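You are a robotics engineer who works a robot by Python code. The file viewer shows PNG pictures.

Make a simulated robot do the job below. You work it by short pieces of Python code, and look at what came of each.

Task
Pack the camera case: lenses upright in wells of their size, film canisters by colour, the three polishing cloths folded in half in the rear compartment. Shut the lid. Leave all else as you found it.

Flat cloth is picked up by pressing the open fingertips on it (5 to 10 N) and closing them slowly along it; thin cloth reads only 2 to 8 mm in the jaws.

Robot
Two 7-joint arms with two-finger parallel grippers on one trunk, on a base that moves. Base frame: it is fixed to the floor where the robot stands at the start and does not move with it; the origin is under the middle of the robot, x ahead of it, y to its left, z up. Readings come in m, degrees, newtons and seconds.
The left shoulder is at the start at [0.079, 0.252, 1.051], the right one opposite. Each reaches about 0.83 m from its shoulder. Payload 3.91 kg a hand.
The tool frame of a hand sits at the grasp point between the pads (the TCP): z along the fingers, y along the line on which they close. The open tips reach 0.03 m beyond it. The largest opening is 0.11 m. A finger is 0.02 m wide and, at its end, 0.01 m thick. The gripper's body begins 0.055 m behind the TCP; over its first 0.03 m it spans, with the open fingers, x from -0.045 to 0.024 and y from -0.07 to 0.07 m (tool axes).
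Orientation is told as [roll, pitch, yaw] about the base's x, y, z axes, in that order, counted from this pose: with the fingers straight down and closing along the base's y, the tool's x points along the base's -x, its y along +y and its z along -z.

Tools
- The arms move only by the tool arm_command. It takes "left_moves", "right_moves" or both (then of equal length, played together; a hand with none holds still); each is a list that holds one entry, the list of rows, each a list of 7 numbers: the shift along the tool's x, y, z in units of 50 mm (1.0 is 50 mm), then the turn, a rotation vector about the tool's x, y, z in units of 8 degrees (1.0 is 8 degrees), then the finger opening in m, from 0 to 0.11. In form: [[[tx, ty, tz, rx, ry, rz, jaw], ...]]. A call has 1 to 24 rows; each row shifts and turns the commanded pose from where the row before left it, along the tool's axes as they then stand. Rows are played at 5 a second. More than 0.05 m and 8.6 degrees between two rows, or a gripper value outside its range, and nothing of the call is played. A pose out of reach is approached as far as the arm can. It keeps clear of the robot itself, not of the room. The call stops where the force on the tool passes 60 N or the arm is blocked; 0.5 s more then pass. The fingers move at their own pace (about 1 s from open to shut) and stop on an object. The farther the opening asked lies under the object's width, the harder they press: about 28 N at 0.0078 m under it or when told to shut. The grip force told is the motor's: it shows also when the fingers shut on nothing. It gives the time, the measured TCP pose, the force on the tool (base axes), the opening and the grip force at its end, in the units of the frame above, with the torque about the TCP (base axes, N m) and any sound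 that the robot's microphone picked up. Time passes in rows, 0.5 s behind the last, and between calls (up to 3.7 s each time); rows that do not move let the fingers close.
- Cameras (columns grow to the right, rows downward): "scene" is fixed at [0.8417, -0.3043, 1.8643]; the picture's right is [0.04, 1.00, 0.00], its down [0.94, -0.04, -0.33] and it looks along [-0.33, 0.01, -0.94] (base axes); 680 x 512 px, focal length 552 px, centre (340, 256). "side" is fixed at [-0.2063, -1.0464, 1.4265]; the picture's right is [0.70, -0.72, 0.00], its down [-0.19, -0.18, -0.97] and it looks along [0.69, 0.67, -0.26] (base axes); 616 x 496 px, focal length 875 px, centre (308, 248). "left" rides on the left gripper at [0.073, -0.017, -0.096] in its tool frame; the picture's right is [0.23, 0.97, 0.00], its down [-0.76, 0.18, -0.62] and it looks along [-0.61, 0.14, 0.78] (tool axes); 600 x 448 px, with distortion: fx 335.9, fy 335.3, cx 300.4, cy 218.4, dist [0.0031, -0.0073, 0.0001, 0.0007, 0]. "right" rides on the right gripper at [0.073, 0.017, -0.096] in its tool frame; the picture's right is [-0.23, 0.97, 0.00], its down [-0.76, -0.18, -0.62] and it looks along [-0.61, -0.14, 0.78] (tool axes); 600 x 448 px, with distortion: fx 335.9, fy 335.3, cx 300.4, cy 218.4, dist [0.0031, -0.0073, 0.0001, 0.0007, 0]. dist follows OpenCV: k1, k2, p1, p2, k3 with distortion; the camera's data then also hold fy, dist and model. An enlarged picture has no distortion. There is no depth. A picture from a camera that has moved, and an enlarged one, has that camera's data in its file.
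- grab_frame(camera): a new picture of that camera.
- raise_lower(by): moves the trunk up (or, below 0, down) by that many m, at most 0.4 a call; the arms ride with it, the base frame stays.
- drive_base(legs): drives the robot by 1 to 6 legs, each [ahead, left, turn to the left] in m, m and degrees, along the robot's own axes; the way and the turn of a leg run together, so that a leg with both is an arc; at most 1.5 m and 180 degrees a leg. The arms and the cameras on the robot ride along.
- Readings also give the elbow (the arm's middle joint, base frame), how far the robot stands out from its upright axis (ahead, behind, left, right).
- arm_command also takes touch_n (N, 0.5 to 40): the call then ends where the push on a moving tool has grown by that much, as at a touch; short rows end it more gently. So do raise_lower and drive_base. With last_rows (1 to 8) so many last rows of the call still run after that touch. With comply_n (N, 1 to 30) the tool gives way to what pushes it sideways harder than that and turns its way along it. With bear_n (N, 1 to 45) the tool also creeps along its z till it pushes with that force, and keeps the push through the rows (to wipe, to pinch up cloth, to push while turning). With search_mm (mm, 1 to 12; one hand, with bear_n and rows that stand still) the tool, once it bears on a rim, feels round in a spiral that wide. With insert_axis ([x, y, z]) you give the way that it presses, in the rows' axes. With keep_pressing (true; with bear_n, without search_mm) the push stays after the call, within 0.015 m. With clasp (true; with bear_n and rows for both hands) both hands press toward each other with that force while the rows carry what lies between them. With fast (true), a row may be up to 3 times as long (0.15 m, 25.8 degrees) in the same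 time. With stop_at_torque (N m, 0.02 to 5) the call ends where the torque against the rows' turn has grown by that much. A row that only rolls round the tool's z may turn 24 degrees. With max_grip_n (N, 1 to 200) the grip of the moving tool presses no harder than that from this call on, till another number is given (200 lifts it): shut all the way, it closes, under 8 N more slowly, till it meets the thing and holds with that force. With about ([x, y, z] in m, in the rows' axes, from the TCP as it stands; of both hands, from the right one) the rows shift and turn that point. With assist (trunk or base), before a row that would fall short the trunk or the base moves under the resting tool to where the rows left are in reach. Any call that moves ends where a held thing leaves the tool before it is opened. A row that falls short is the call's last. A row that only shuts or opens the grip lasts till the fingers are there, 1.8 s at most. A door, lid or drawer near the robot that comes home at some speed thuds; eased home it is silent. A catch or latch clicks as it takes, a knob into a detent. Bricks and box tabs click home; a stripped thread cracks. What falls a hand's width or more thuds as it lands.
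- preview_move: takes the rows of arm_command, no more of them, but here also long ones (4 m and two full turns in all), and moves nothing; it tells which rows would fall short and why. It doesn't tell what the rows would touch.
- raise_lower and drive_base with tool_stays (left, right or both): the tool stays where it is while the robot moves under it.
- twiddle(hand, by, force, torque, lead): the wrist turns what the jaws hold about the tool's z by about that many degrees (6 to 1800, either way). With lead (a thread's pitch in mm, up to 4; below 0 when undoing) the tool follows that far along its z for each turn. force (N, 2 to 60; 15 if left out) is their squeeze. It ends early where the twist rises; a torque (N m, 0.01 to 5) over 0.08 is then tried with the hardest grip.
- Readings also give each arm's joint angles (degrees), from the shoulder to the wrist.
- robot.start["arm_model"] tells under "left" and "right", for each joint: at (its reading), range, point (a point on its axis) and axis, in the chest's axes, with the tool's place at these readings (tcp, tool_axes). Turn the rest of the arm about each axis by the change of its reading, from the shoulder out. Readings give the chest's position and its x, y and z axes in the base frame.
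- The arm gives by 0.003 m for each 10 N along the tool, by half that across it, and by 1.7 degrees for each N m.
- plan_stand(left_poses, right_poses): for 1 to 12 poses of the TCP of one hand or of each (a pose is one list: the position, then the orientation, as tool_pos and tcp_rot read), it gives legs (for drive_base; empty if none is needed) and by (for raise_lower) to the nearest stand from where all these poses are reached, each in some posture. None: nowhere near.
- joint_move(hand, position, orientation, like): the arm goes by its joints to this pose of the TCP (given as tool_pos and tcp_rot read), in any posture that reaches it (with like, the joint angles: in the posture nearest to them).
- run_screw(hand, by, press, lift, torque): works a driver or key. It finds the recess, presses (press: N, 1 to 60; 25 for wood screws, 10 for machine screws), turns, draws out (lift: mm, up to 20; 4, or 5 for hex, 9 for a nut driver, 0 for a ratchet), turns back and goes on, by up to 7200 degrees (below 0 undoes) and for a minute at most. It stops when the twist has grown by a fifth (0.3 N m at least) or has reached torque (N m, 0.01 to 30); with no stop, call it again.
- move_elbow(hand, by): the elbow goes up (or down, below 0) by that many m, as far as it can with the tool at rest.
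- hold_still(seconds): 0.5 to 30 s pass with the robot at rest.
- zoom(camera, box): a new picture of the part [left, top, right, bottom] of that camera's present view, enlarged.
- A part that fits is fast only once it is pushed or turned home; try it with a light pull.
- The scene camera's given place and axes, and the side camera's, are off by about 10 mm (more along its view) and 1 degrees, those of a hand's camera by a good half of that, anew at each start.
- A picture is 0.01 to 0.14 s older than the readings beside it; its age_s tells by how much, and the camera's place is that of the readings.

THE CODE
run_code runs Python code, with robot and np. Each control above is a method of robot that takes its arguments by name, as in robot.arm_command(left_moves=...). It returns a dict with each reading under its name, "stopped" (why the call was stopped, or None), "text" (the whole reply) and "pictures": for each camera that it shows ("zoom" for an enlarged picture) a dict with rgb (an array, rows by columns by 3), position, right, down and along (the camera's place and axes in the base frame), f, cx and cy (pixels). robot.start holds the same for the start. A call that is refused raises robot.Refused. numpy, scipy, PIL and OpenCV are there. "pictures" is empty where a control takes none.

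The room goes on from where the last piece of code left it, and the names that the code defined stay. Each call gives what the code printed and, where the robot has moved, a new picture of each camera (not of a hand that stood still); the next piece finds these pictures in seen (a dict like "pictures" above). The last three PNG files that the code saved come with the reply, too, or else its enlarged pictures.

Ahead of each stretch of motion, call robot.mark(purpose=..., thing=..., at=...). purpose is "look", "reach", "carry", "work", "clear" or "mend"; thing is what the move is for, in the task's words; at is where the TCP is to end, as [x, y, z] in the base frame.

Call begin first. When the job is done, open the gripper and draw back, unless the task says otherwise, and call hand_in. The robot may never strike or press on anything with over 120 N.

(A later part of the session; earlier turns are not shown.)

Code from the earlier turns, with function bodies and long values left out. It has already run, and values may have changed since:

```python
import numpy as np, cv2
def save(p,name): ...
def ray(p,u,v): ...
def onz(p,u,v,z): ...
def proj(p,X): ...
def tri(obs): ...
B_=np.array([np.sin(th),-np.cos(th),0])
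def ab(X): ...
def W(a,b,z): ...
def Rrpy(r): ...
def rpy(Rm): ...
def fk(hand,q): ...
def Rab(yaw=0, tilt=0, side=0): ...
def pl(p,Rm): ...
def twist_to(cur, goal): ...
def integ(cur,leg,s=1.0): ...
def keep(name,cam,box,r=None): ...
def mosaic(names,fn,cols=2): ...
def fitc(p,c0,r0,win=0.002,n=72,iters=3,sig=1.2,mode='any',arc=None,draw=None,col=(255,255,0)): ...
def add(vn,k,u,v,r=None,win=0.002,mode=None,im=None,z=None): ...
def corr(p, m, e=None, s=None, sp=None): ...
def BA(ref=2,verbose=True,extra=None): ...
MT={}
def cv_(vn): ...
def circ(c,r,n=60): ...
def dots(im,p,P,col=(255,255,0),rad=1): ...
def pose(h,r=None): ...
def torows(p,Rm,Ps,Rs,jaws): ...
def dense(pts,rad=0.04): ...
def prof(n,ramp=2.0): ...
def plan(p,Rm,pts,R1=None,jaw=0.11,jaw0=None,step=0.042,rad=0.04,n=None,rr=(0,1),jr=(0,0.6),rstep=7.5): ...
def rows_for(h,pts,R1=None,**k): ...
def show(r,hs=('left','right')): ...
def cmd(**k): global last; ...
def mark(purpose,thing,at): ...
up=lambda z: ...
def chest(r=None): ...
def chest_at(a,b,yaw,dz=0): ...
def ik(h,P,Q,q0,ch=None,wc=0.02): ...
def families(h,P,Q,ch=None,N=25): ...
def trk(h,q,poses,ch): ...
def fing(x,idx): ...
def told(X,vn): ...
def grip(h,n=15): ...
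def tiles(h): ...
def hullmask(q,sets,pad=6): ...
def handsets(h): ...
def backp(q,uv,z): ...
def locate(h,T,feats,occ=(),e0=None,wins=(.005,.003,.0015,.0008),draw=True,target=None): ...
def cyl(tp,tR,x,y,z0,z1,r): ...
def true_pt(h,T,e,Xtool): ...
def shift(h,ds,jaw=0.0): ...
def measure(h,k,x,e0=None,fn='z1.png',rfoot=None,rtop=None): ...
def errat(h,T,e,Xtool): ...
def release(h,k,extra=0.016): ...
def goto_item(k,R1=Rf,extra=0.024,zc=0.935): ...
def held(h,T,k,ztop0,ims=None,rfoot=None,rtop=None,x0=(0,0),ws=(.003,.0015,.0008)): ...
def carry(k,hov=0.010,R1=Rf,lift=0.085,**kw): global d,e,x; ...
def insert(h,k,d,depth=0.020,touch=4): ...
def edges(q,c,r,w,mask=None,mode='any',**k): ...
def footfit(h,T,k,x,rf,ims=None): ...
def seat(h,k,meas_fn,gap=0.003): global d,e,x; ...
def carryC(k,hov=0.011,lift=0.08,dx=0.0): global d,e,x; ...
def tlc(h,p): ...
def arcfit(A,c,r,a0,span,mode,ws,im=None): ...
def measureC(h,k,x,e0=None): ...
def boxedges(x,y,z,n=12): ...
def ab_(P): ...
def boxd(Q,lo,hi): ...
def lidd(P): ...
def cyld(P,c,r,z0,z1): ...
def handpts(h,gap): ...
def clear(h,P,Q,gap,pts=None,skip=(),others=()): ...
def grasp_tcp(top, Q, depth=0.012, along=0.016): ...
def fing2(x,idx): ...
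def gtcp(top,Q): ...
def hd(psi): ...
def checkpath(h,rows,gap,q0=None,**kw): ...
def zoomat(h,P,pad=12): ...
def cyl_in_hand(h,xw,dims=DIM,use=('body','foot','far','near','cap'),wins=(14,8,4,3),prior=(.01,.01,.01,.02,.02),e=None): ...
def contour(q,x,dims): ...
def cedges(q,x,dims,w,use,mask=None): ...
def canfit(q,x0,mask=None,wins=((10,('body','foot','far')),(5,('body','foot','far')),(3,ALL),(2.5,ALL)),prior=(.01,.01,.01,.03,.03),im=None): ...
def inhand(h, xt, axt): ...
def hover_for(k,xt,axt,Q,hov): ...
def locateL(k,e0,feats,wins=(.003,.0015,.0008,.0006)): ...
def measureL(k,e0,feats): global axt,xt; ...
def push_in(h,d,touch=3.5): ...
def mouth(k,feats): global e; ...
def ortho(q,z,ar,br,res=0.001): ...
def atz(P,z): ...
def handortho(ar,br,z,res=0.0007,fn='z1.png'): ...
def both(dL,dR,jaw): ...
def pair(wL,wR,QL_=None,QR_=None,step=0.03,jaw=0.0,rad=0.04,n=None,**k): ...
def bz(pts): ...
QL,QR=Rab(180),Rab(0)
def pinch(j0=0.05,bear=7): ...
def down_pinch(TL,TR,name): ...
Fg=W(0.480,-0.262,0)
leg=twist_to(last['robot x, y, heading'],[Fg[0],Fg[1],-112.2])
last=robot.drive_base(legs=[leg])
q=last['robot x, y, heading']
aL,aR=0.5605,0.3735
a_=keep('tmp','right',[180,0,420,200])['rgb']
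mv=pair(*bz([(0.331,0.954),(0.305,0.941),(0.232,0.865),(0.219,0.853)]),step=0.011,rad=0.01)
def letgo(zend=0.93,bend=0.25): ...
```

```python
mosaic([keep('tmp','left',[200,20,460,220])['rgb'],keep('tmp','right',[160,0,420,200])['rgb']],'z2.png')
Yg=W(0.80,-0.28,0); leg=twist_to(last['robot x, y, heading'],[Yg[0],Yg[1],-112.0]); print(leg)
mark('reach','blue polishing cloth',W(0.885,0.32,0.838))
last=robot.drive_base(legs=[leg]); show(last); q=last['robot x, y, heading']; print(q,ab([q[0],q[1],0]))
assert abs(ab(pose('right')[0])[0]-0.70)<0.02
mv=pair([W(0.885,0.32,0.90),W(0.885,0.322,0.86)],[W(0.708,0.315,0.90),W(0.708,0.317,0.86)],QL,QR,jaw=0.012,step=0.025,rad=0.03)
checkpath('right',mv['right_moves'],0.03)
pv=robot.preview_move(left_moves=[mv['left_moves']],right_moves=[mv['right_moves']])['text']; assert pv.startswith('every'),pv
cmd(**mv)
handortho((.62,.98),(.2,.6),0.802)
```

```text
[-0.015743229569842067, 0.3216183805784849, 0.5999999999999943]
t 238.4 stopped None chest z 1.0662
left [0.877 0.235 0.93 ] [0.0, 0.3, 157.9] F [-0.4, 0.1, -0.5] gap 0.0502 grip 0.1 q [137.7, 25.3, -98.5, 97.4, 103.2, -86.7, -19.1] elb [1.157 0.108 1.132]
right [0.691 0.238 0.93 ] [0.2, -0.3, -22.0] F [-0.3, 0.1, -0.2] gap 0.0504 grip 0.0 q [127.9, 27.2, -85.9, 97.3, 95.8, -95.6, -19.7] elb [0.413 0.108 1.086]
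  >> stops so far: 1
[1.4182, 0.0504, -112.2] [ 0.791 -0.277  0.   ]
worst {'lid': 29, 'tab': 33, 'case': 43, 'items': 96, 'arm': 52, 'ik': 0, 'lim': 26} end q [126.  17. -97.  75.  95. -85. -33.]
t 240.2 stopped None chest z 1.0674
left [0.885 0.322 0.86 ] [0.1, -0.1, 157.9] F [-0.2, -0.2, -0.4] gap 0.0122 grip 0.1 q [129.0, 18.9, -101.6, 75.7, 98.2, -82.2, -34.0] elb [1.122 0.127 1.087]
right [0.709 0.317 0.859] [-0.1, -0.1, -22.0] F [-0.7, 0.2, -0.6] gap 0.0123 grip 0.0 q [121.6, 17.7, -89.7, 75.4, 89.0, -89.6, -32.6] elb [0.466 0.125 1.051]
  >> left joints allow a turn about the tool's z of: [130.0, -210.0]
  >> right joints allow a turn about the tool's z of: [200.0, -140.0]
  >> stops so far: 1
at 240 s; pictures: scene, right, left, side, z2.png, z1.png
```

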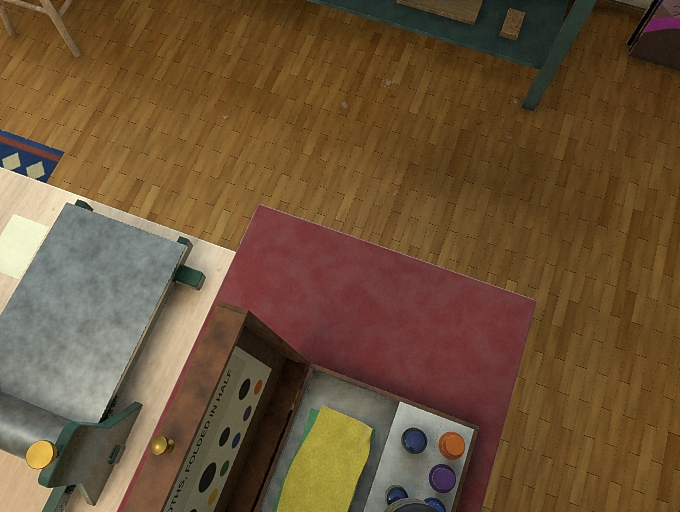

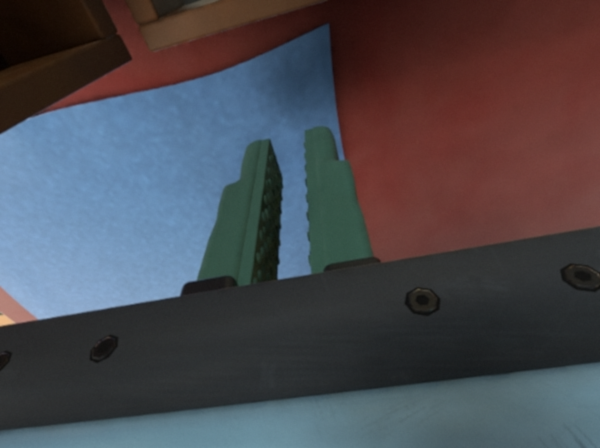

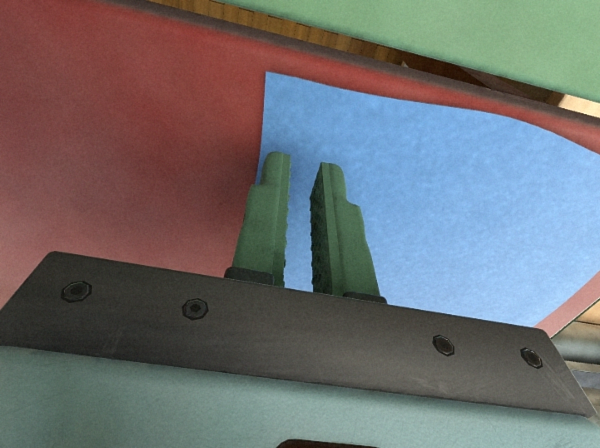

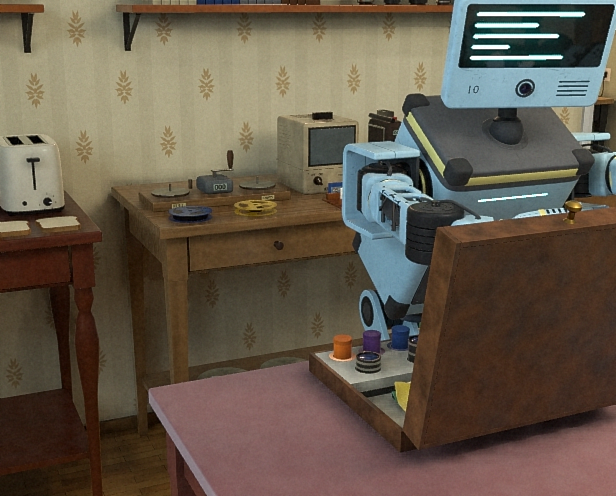

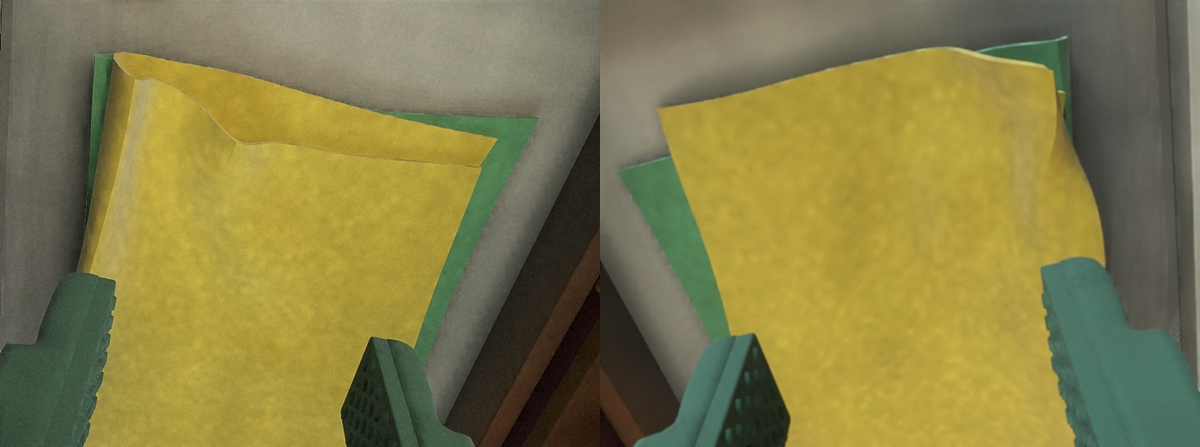

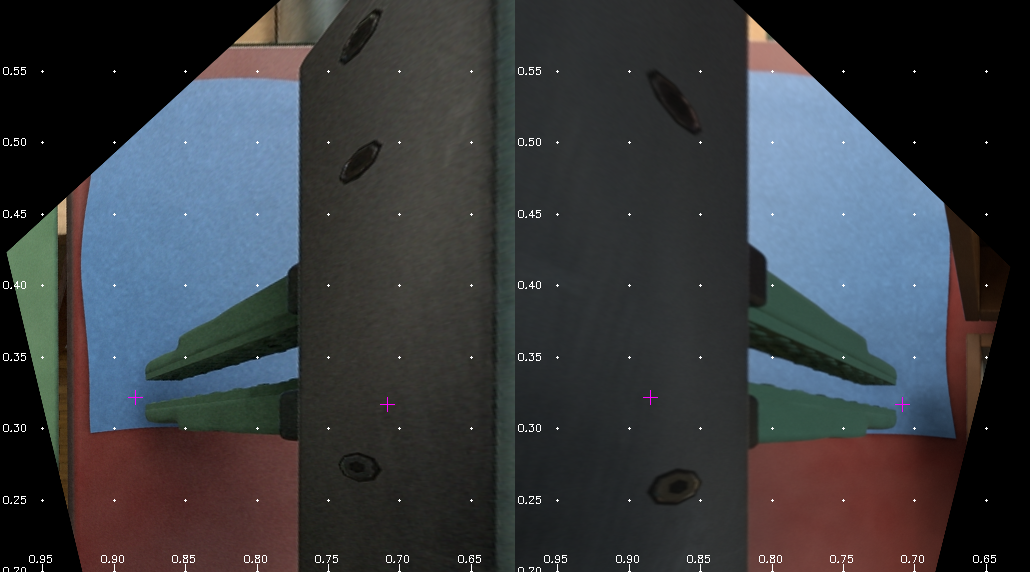

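```python
pL=pose('left')[0]; pR=pose('right')[0]
dL=0.004*B_+up(0.836-pL[2]); dR=0.004*B_+up(0.836-pR[2])
mark('reach','blue polishing cloth',pL+dL-up(.005))
cmd(**both([dL*.55,dL*.45],[dR*.55,dR*.45],0.012))
u=np.diff(np.r_[0,prof(10)]); ds=[np.zeros(3)]*3+[-0.11*B_*x_ for x_ in u]
mark('work','slide the blue polishing cloth forward',pL+dL-0.11*B_-up(.005))
cmd(**both(ds,ds,0.012),bear_n=4)
handortho((.62,.98),(.1,.5),0.802)
```

```text
t 241.1 stopped None chest z 1.0674
left [0.886 0.325 0.836] [0.1, -0.1, 157.9] F [0.0, -0.2, -0.6] gap 0.0122 grip 0.1 q [126.5, 18.3, -102.0, 74.3, 96.5, -80.5, -34.7] elb [1.119 0.128 1.073]
right [0.709 0.321 0.837] [-0.1, -0.1, -22.0] F [-0.4, 0.3, -0.5] gap 0.0123 grip 0.0 q [119.4, 17.0, -90.3, 73.7, 87.4, -87.9, -33.6] elb [0.47  0.126 1.039]
  >> left joints allow a turn about the tool's z of: [130.0, -210.0]
  >> right joints allow a turn about the tool's z of: [200.0, -130.0]
  >> stops so far: 1
t 244.1 stopped None chest z 1.0674
left [0.885 0.217 0.831] [0.3, 0.1, 158.0] F [-1.0, -2.1, 4.2] gap 0.0118 grip 0.1 q [127.1, 27.6, -101.7, 103.3, 91.4, -79.7, -14.4] elb [1.17  0.112 1.075]
right [0.709 0.212 0.831] [-0.4, 0.0, -22.1] F [-1.2, -1.9, 3.8] gap 0.012 grip 0.1 q [117.3, 26.4, -89.5, 102.9, 84.6, -89.1, -13.7] elb [0.417 0.109 1.028]
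  >> left joints allow a turn about the tool's z of: [150.0, -190.0]
  >> right joints allow a turn about the tool's z of: [190.0, -150.0]
  >> stops so far: 1
at 244 s; pictures: scene, right, left, side, z1.png
```

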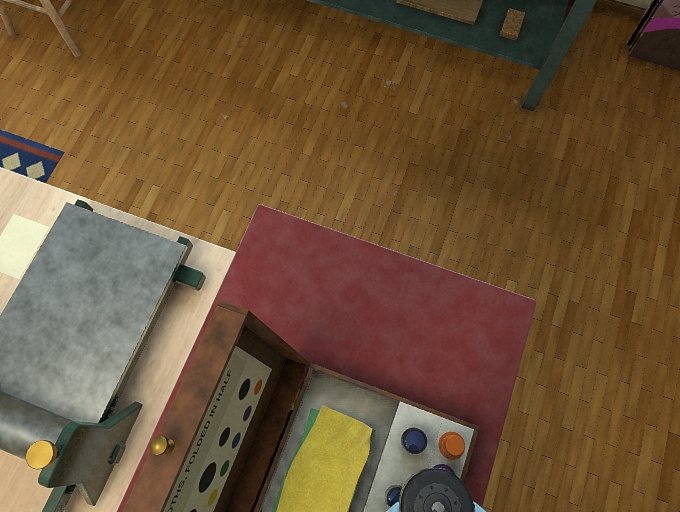

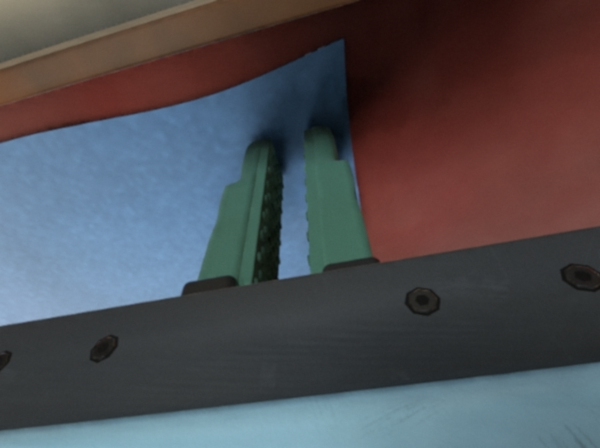

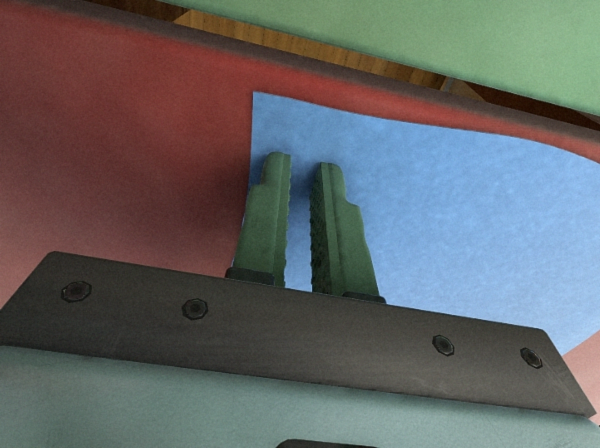

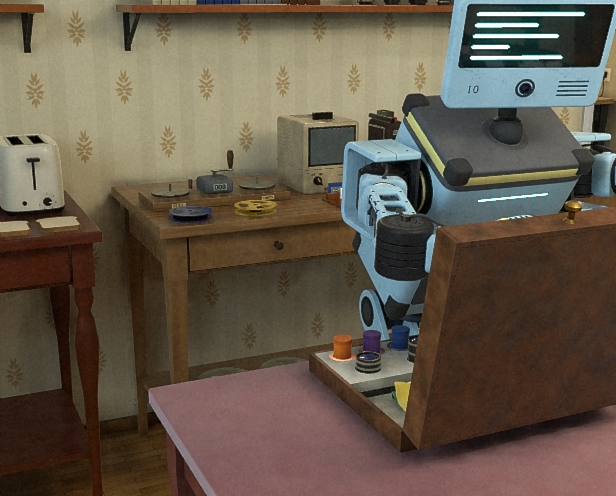

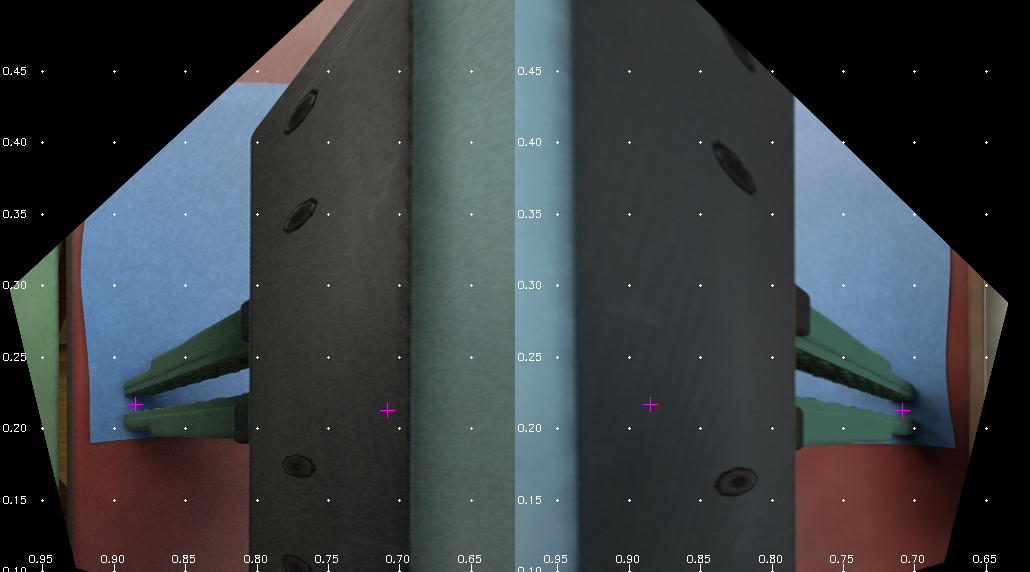

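```python
pL=pose('left')[0]; pR=pose('right')[0]
TL=W(0.895,0.315,0.872); TR=W(0.704,0.311,0.872)
mv=pair([atz(pL,0.872),TL],[atz(pR,0.872),TR],QL,QR,jaw=0.05,jaw0=0.012,jr=(0.25,1),step=0.025,rad=0.025)
checkpath('right',mv['right_moves'],0.05)
mark('reach','blue polishing cloth',TL); cmd(**mv)
handortho((.62,.98),(.14,.5),0.802)
```

```text
worst {'lid': 28, 'tab': 12, 'case': 39, 'items': 51, 'arm': 57, 'ik': 0, 'lim': 29} end q [128.  19. -97.  78.  96. -86. -32.]
t 245.8 stopped None chest z 1.0682
left [0.895 0.314 0.869] [-0.5, -0.1, 157.9] F [0.0, -0.1, -0.5] gap 0.0502 grip 0.1 q [128.4, 21.3, -99.0, 78.6, 97.1, -84.6, -33.2] elb [1.135 0.123 1.085]
right [0.704 0.31  0.868] [0.5, 0.1, -22.0] F [-0.2, 0.0, -0.7] gap 0.0504 grip 0.0 q [121.1, 18.8, -87.5, 77.4, 88.6, -92.0, -31.8] elb [0.459 0.124 1.05 ]
  >> left joints allow a turn about the tool's z of: [130.0, -210.0]
  >> right joints allow a turn about the tool's z of: [200.0, -140.0]
  >> stops so far: 1
at 246 s; pictures: scene, right, left, side, z1.png
```

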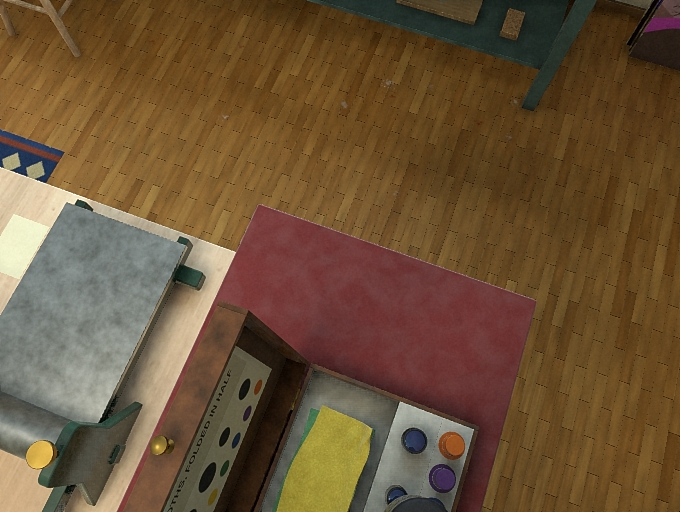

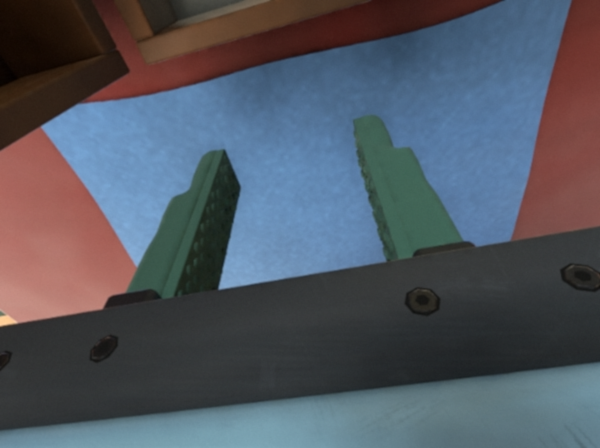

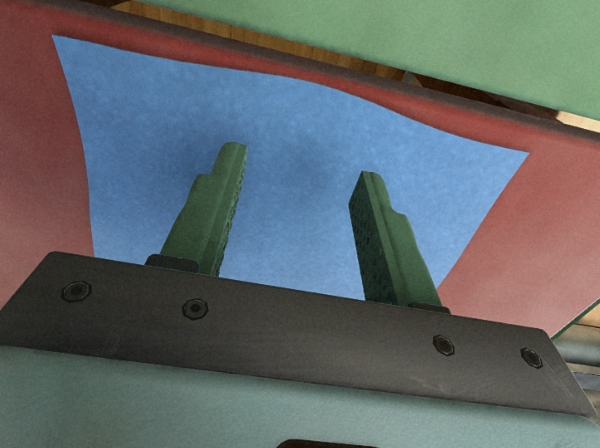

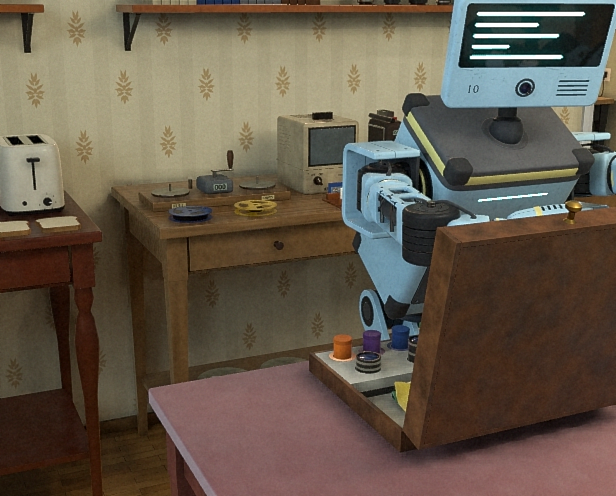

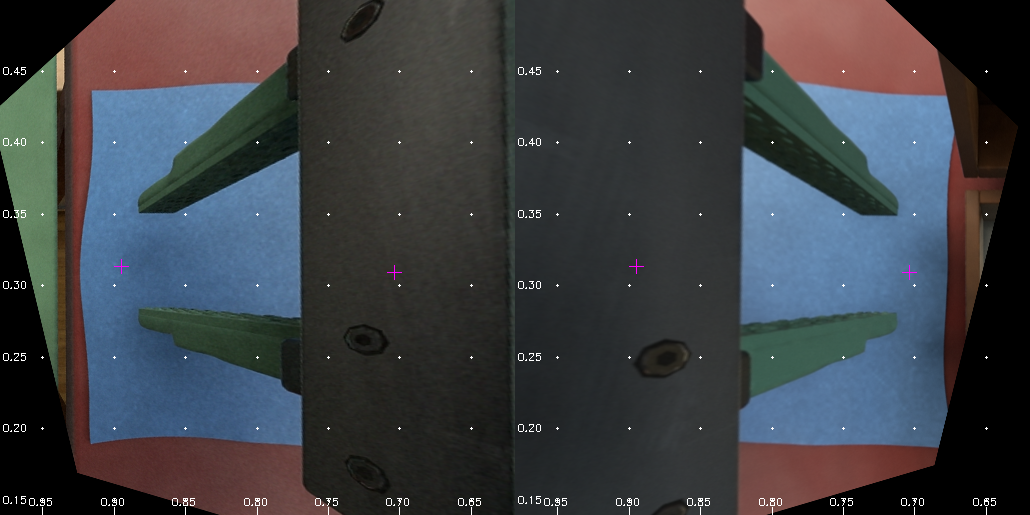

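```python
def pinch(j0=0.05,bear=7):
    js=[j0]*4+[0.043,0.036,0.029,0.022,0.015,0.0,0.0]
    rows=[[0,0,0,0,0,0,float(j)] for j in js]
    return cmd(left_moves=rows,right_moves=[list(r_) for r_ in rows],bear_n=bear,max_grip_n=15)
down_pinch(W(0.894,0.314,0.837),W(0.704,0.3105,0.837),'blue polishing cloth')
```

```text
t 246.8 stopped None chest z 1.0682
left [0.895 0.314 0.837] [-0.4, -0.1, 157.9] F [-0.3, 0.3, -0.8] gap 0.0502 grip 0.1 q [125.3, 21.0, -99.7, 78.1, 94.7, -82.1, -33.2] elb [1.133 0.124 1.068]
right [0.704 0.311 0.838] [0.4, 0.0, -22.1] F [-0.2, 0.0, -0.7] gap 0.0504 grip 0.1 q [118.2, 18.7, -88.3, 76.8, 86.3, -89.6, -32.2] elb [0.46  0.124 1.034]
  >> left joints allow a turn about the tool's z of: [140.0, -220.0]
  >> right joints allow a turn about the tool's z of: [200.0, -140.0]
  >> stops so far: 1
t 252.3 stopped None chest z 1.0683
left [0.894 0.314 0.83 ] [0.0, -0.3, 157.9] F [-1.4, -0.2, 6.1] gap 0.0023 grip 14.3 q [124.2, 21.0, -99.4, 78.0, 93.6, -81.5, -33.1] elb [1.134 0.125 1.062]
right [0.704 0.31  0.83 ] [0.1, 0.0, -21.7] F [-0.5, 0.1, 6.7] gap 0.0023 grip 15.4 q [117.3, 18.6, -88.3, 76.7, 85.3, -89.0, -32.5] elb [0.461 0.123 1.028]
  >> left_mean force: [0.0, 0.52, 6.08]
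  >> right_mean force: [-0.13, 0.9, 6.04]
  >> left joints allow a turn about the tool's z of: [130.0, -200.0]
  >> right joints allow a turn about the tool's z of: [200.0, -140.0]
  >> stops so far: 1
at 252 s; pictures: scene, right, left, side
```

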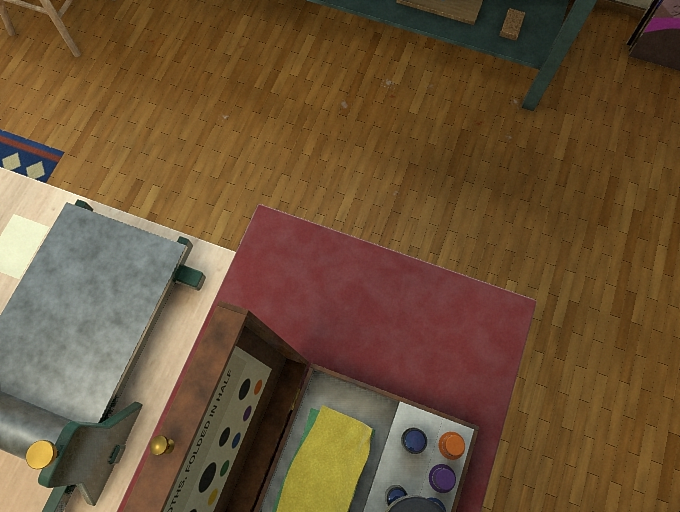

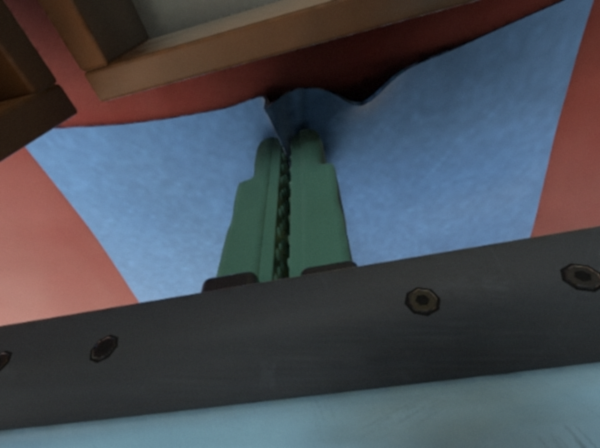

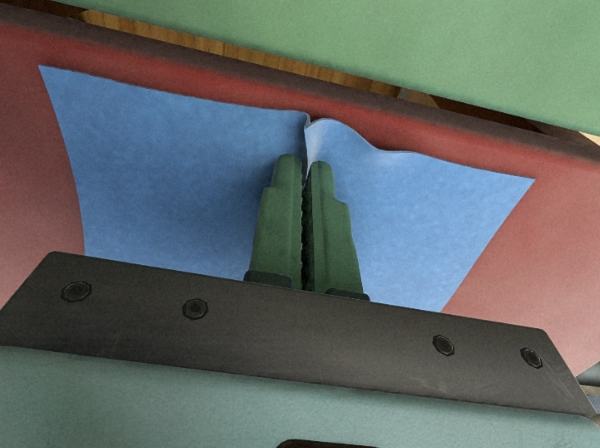

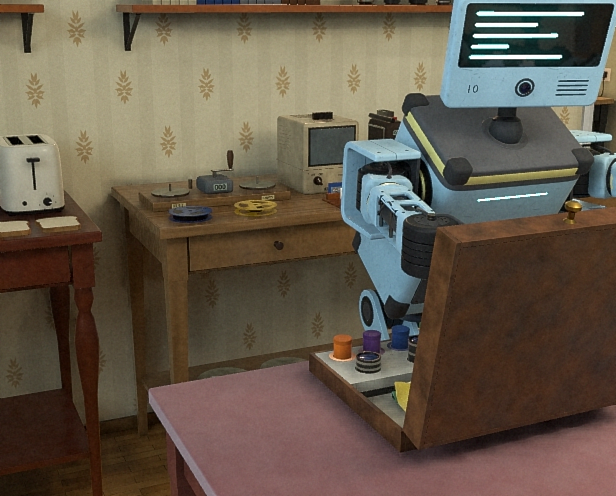

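```python
pL=pose('left')[0]; pR=pose('right')[0]
TL=W(0.893,0.27,1.008); TR=W(0.7055,0.269,1.008)
mark('carry','blue polishing cloth, folding over its middle line',TL)
mv=pair([atz(pL,0.97),TL],[atz(pR,0.97),TR],step=0.022,rad=0.03); checkpath('right',mv['right_moves'],0.003)
cmd(**mv)
assert last['stopped'] is None and min(last['left_gripper_force'],last['right_gripper_force'])>8
Fg=W(0.463,-0.27,0); leg=twist_to(last['robot x, y, heading'],[Fg[0],Fg[1],-112.2]); print(leg)
mark('carry','blue polishing cloth to the rear compartment',W(0.561,0.277,1.005))
last=robot.drive_base(legs=[leg]); show(last); q=last['robot x, y, heading']; print(q,ab([q[0],q[1],0]))
mosaic([keep('tmp','left',[180,0,420,200])['rgb'],keep('tmp','right',[180,0,420,200])['rgb']],'z1.png')
```

```text
worst {'lid': 26, 'tab': 10, 'case': 39, 'items': 119, 'arm': 51, 'ik': 0, 'lim': 20} end q [142.  21. -95.  83. 108. -95. -28.]
t 255.0 stopped None chest z 1.0683
left [0.893 0.271 1.004] [-0.5, -0.2, 158.0] F [0.1, 0.0, -0.1] gap 0.0023 grip 14.0 q [139.7, 23.9, -91.6, 85.1, 105.8, -96.7, -27.7] elb [1.149 0.106 1.151]
right [0.705 0.271 1.004] [0.3, 0.2, -21.6] F [-0.3, 0.1, -0.7] gap 0.0023 grip 16.0 q [134.2, 20.6, -83.5, 83.3, 100.0, -102.0, -26.3] elb [0.45  0.113 1.126]
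  >> left joints allow a turn about the tool's z of: [140.0, -220.0]
  >> right joints allow a turn about the tool's z of: [200.0, -140.0]
  >> stops so far: 1
[0.008461183482145956, -0.32852659959101466, 0.0]
t 258.9 stopped None chest z 1.0683
left [0.567 0.278 1.004] [-0.5, -0.2, 157.8] F [-0.3, 0.2, -0.4] gap 0.0023 grip 14.2 q [139.8, 23.9, -91.6, 85.1, 105.8, -96.7, -27.7] elb [0.825 0.113 1.151]
right [0.38  0.276 1.004] [0.3, 0.1, -22.3] F [-0.4, -0.4, -0.9] gap 0.0023 grip 15.7 q [134.2, 20.6, -83.4, 83.4, 100.0, -101.9, -25.8] elb [0.124 0.119 1.126]
  >> stops so far: 1
[1.1145, 0.1632, -112.4] [ 0.467 -0.268  0.   ]
at 259 s; pictures: scene, right, left, side, z1.png
```

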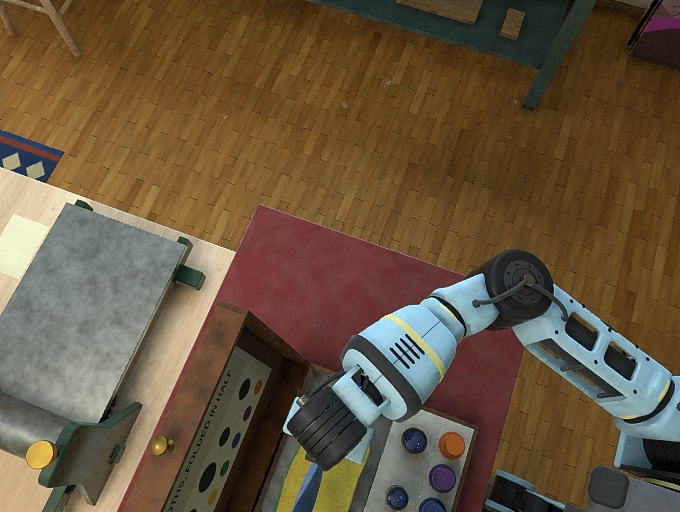

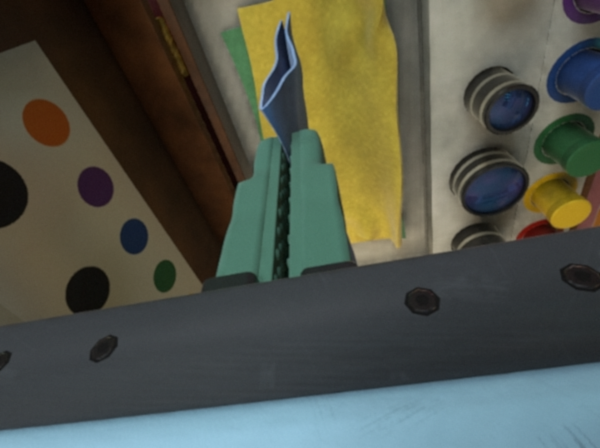

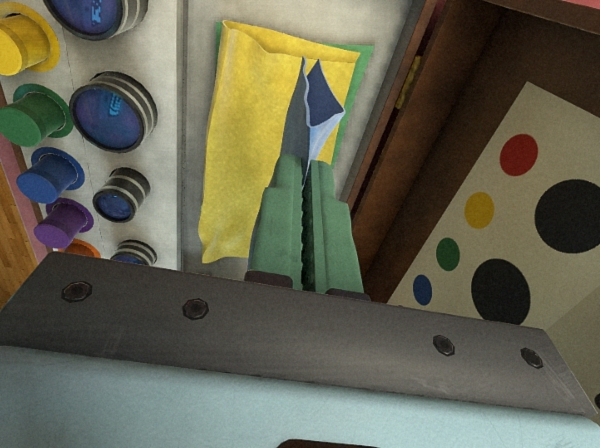

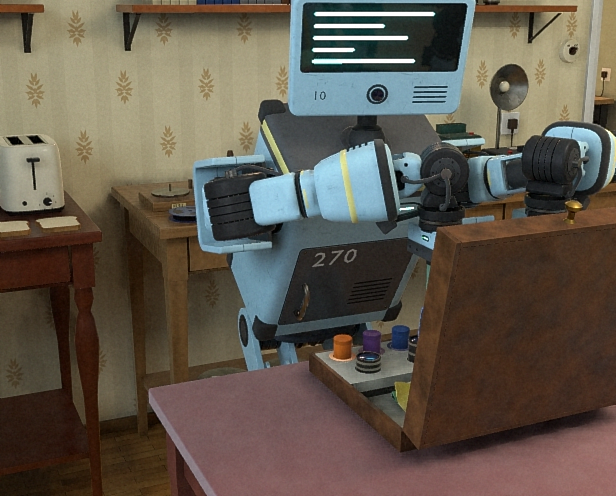

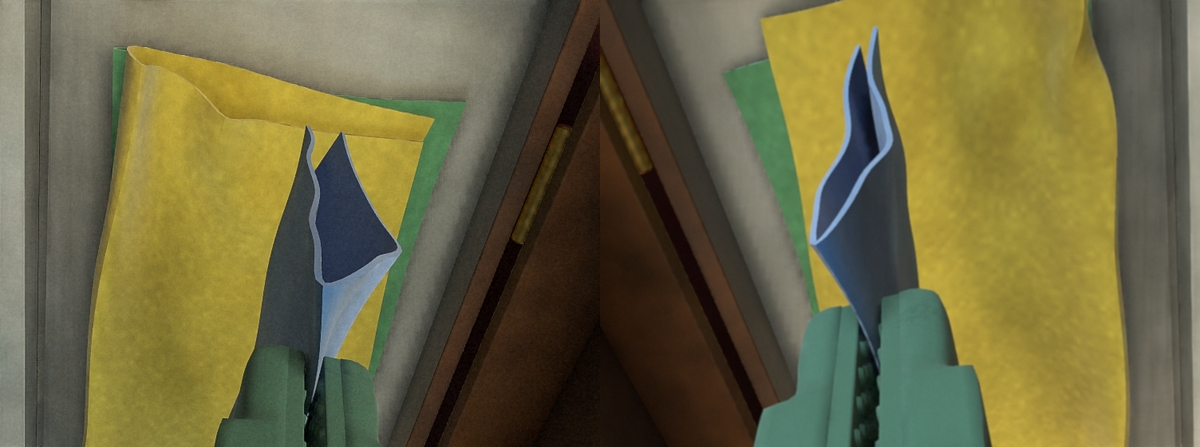

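```python
aL,aR=0.567,0.381
mv=pair(*bz([(0.324,0.995),(0.325,0.968)]),step=0.02,rad=0.02)
mark('carry','blue polishing cloth to the rear compartment',W(aL,0.325,0.968))
cmd(**mv)
mv=pair(*bz([(0.321,0.959),(0.304,0.948),(0.228,0.872),(0.215,0.861)]),step=0.011,rad=0.01)
mark('carry','blue polishing cloth, laid folded in the rear compartment',W(aL,0.215,0.861))
cmd(**mv)
```

```text
t 260.7 stopped None chest z 1.0683
left [0.568 0.324 0.968] [-0.6, -0.2, 157.8] F [0.0, 0.1, -0.1] gap 0.0023 grip 14.2 q [135.1, 19.8, -92.5, 74.1, 101.5, -95.0, -35.2] elb [0.802 0.126 1.127]
right [0.381 0.326 0.968] [0.3, 0.0, -22.3] F [-0.3, 0.0, -0.7] gap 0.0023 grip 16.1 q [130.4, 16.0, -84.9, 70.8, 95.1, -99.5, -34.7] elb [0.149 0.129 1.105]
  >> left joints allow a turn about the tool's z of: [130.0, -210.0]
  >> right joints allow a turn about the tool's z of: [210.0, -130.0]
  >> stops so far: 1
t 264.5 stopped None chest z 1.0686
left [0.567 0.214 0.86 ] [-0.4, -0.4, 157.8] F [-0.5, 0.3, -0.1] gap 0.0023 grip 14.6 q [127.0, 30.1, -96.9, 106.1, 93.0, -84.2, -14.2] elb [0.858 0.113 1.078]
right [0.382 0.216 0.861] [0.2, 0.1, -22.4] F [-0.6, 0.0, -0.3] gap 0.0023 grip 15.6 q [120.4, 26.6, -88.7, 103.4, 88.5, -91.0, -13.3] elb [0.091 0.115 1.047]
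  >> left joints allow a turn about the tool's z of: [150.0, -200.0]
  >> right joints allow a turn about the tool's z of: [180.0, -150.0]
  >> stops so far: 1
at 264 s; pictures: scene, right, left, side
```

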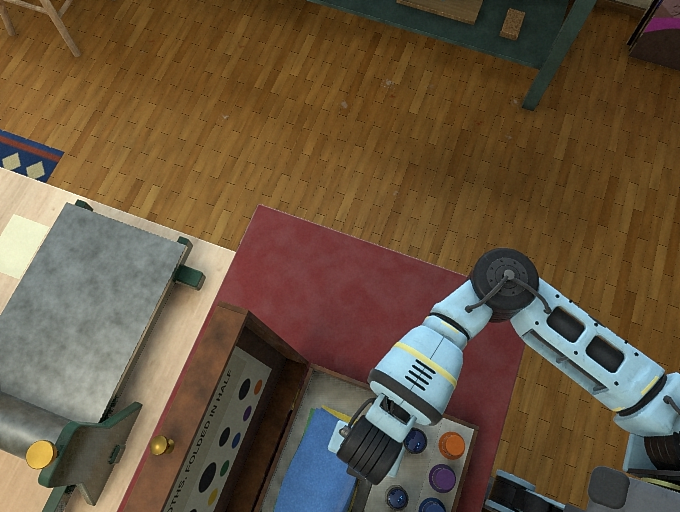

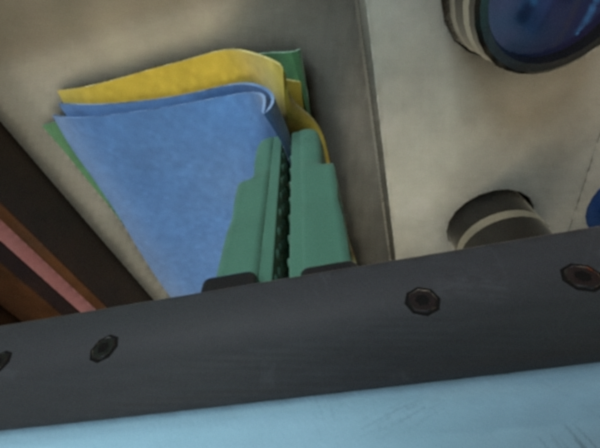

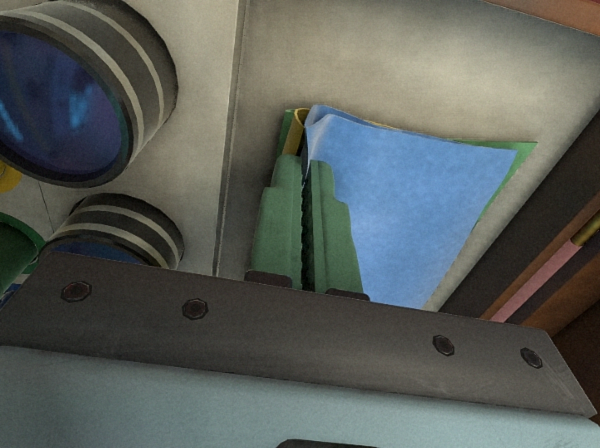

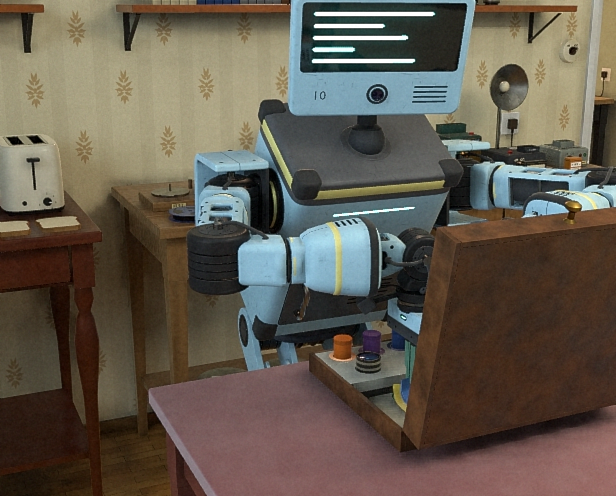

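```python
mark('clear','blue polishing cloth',W(aL,0.17,0.96))
d1=-0.005*B_+up(0.001)
cmd(**both([d1*.5,d1*.5],[d1*.5,d1*.5],0.018))
b0=ab(pose('left')[0])[1]
mv=pair(*bz([(b0-0.004,0.89),(b0-0.006,0.93),(0.18,0.965)]),step=0.022,rad=[0.01,0.02],jaw=0.05,jaw0=0.018,jr=(0.5,1))
cmd(**mv)
mosaic([keep('tmp','left',[280,0,600,260])['rgb'],keep('tmp','right',[0,0,340,260])['rgb']],'z1.png')
mosaic([keep('tmp','side',[545,185,605,235])['rgb'],keep('tmp','scene',[130,420,196,470])['rgb']],'z2.png')
save(keep('tmp','side',[300,310,440,430]),'z3.png')
```

```text
t 265.2 stopped None chest z 1.0686
left [0.567 0.209 0.862] [-0.4, -0.4, 157.8] F [-0.3, 0.1, -0.4] gap 0.0185 grip 0.1 q [127.2, 30.4, -96.7, 107.2, 93.0, -84.3, -13.2] elb [0.86  0.112 1.079]
right [0.381 0.211 0.862] [0.2, 0.1, -22.4] F [-0.2, 0.1, -0.7] gap 0.0185 grip 0.1 q [120.5, 26.9, -88.5, 104.6, 88.6, -91.1, -12.4] elb [0.089 0.113 1.048]
  >> left joints allow a turn about the tool's z of: [150.0, -180.0]
  >> right joints allow a turn about the tool's z of: [180.0, -160.0]
  >> stops so far: 1
t 267.1 stopped None chest z 1.0686
left [0.567 0.179 0.966] [-0.2, -0.1, 157.8] F [-0.1, -0.1, -0.1] gap 0.0504 grip 0.1 q [135.6, 31.3, -88.1, 111.0, 103.8, -94.0, -9.2] elb [0.864 0.103 1.127]
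right [0.381 0.181 0.965] [0.1, 0.2, -22.3] F [-0.3, -0.1, -0.6] gap 0.0504 grip 0.0 q [128.6, 27.2, -80.3, 108.6, 99.4, -100.3, -7.5] elb [0.087 0.111 1.096]
  >> left joints allow a turn about the tool's z of: [160.0, -190.0]
  >> right joints allow a turn about the tool's z of: [180.0, -160.0]
  >> stops so far: 1
at 267 s; pictures: scene, right, left, side, z1.png, z2.png, z3.png
```

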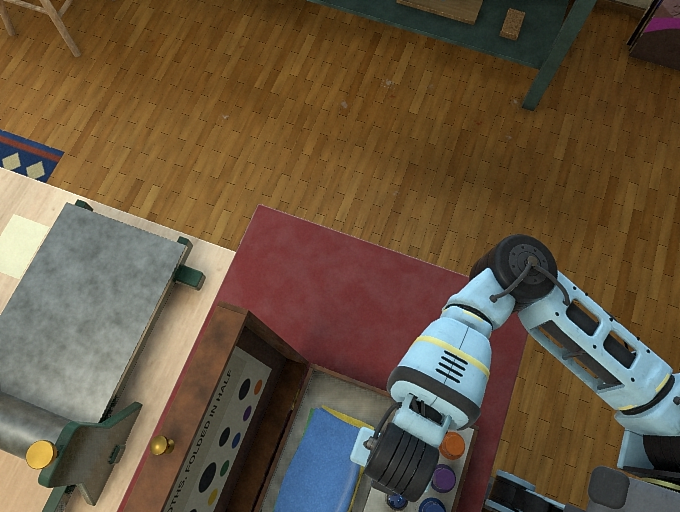

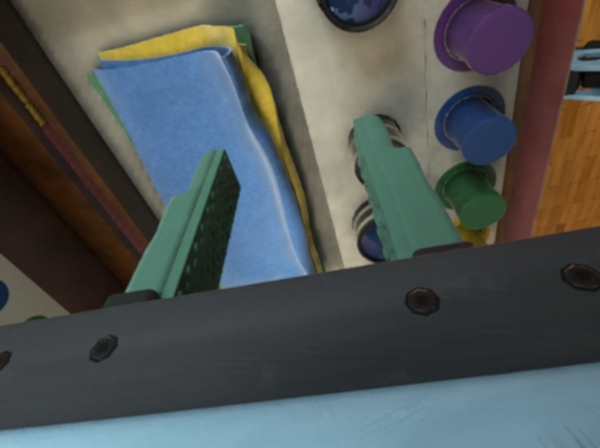

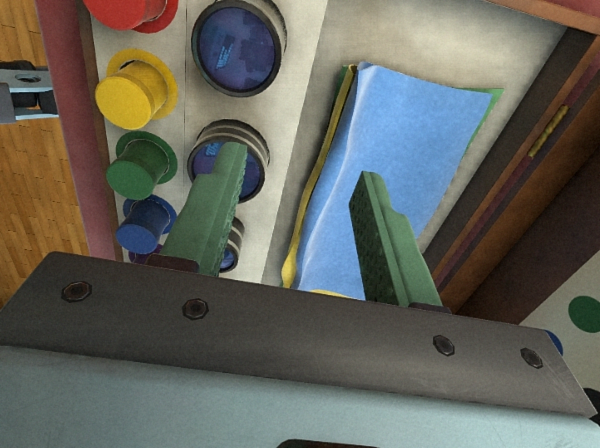

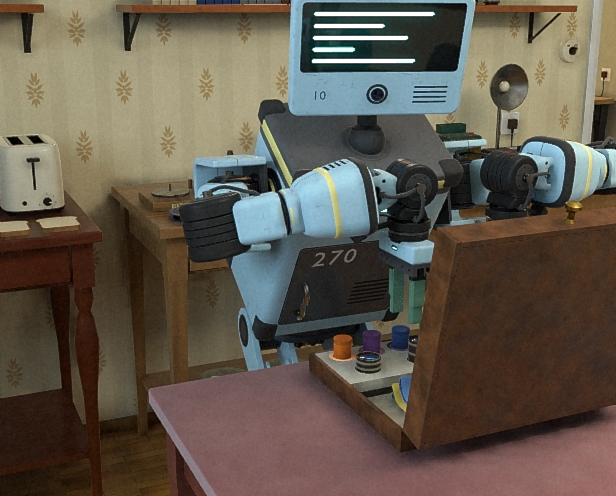

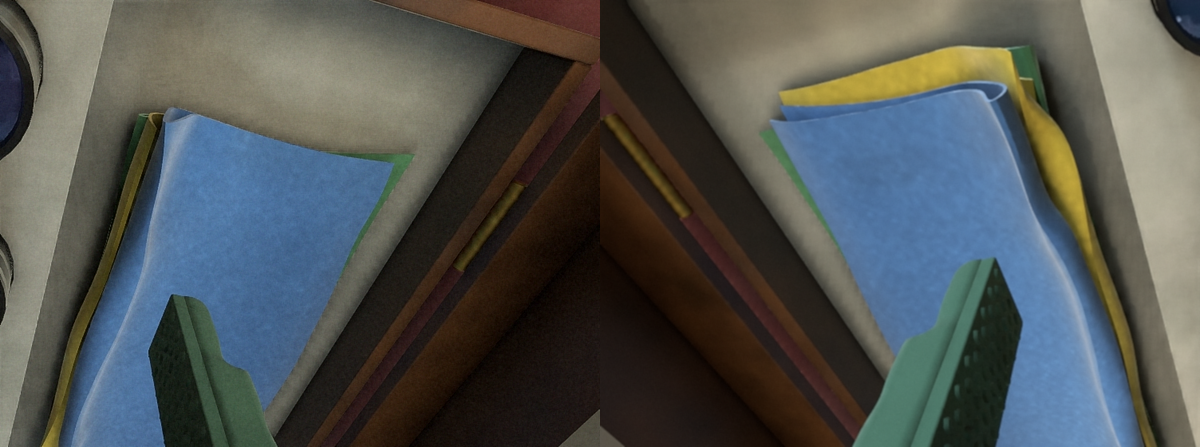

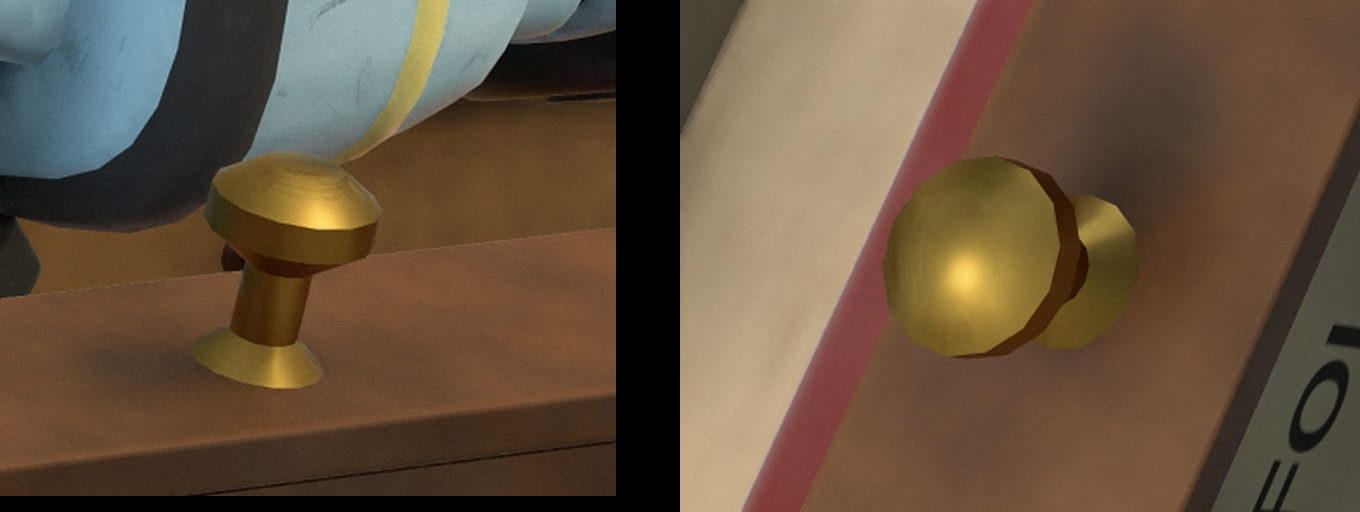

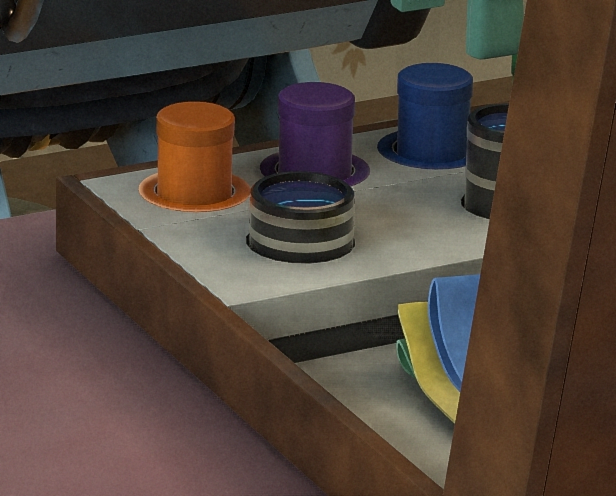

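```python
ps=corr(keep('tmp','side',[300,310,440,430]),MT['side']); pr=corr(keep('tmp','right',[0,0,340,260]),MT['right']); pl_=corr(keep('tmp','left',[280,0,600,260]),MT['left'])
for n,a,b in (('green',(399,341),(430,47)),('yellow',(400,305),(410,52)),('blue',(432,279),(405,88))):
    X,er=tri([(ps,*a),(pr,*b)]); print(n,ab(X),er)
k1=corr(keep('tmp','side',[545,185,605,235]),MT['side']); k2=corr(keep('tmp','scene',[130,420,196,470]),MT['scene'])
KH,er=tri([(k1,292,214),(k2,982-680,257)]); KB,er2=tri([(k1,258,361),(k2,1075-680,272)]); print('knob head',ab(KH),er,'base',ab(KB),er2)
print('head d',176/k1['f']*((KH-k1['position'])@k1['along']))
for z in (0.834,0.838):
    print(z,'hinge L',ab(onz(pl_,490,227,z)),'hinge R',ab(onz(pr,47,165,z)))
pz=corr(keep('tmp','scene',[260,370,330,450]),MT['scene']); save(pz,'z1.png')
save(keep('tmp','side',[370,355,420,420]),'z2.png')
mosaic([keep('tmp','left',[300,40,420,130])['rgb'],keep('tmp','right',[170,10,290,100])['rgb']],'z3.png')
```

```text
green [0.349 0.206 0.816] [0.0008, 0.0008]
yellow [0.347 0.21  0.833] [0.0008, 0.0008]
blue [0.357 0.214 0.844] [0.0023, 0.0023]
knob head [0.468 0.459 1.166] [0.0002, 0.0002] base [0.468 0.455 1.145] [0.0001, 0.0001]
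head d 0.023256911142844866
0.834 hinge L [0.584 0.359 0.834] hinge R [0.348 0.359 0.834]
0.838 hinge L [0.585 0.356 0.838] hinge R [0.347 0.356 0.838]
at 267 s; pictures: z1.png, z2.png, z3.png
```

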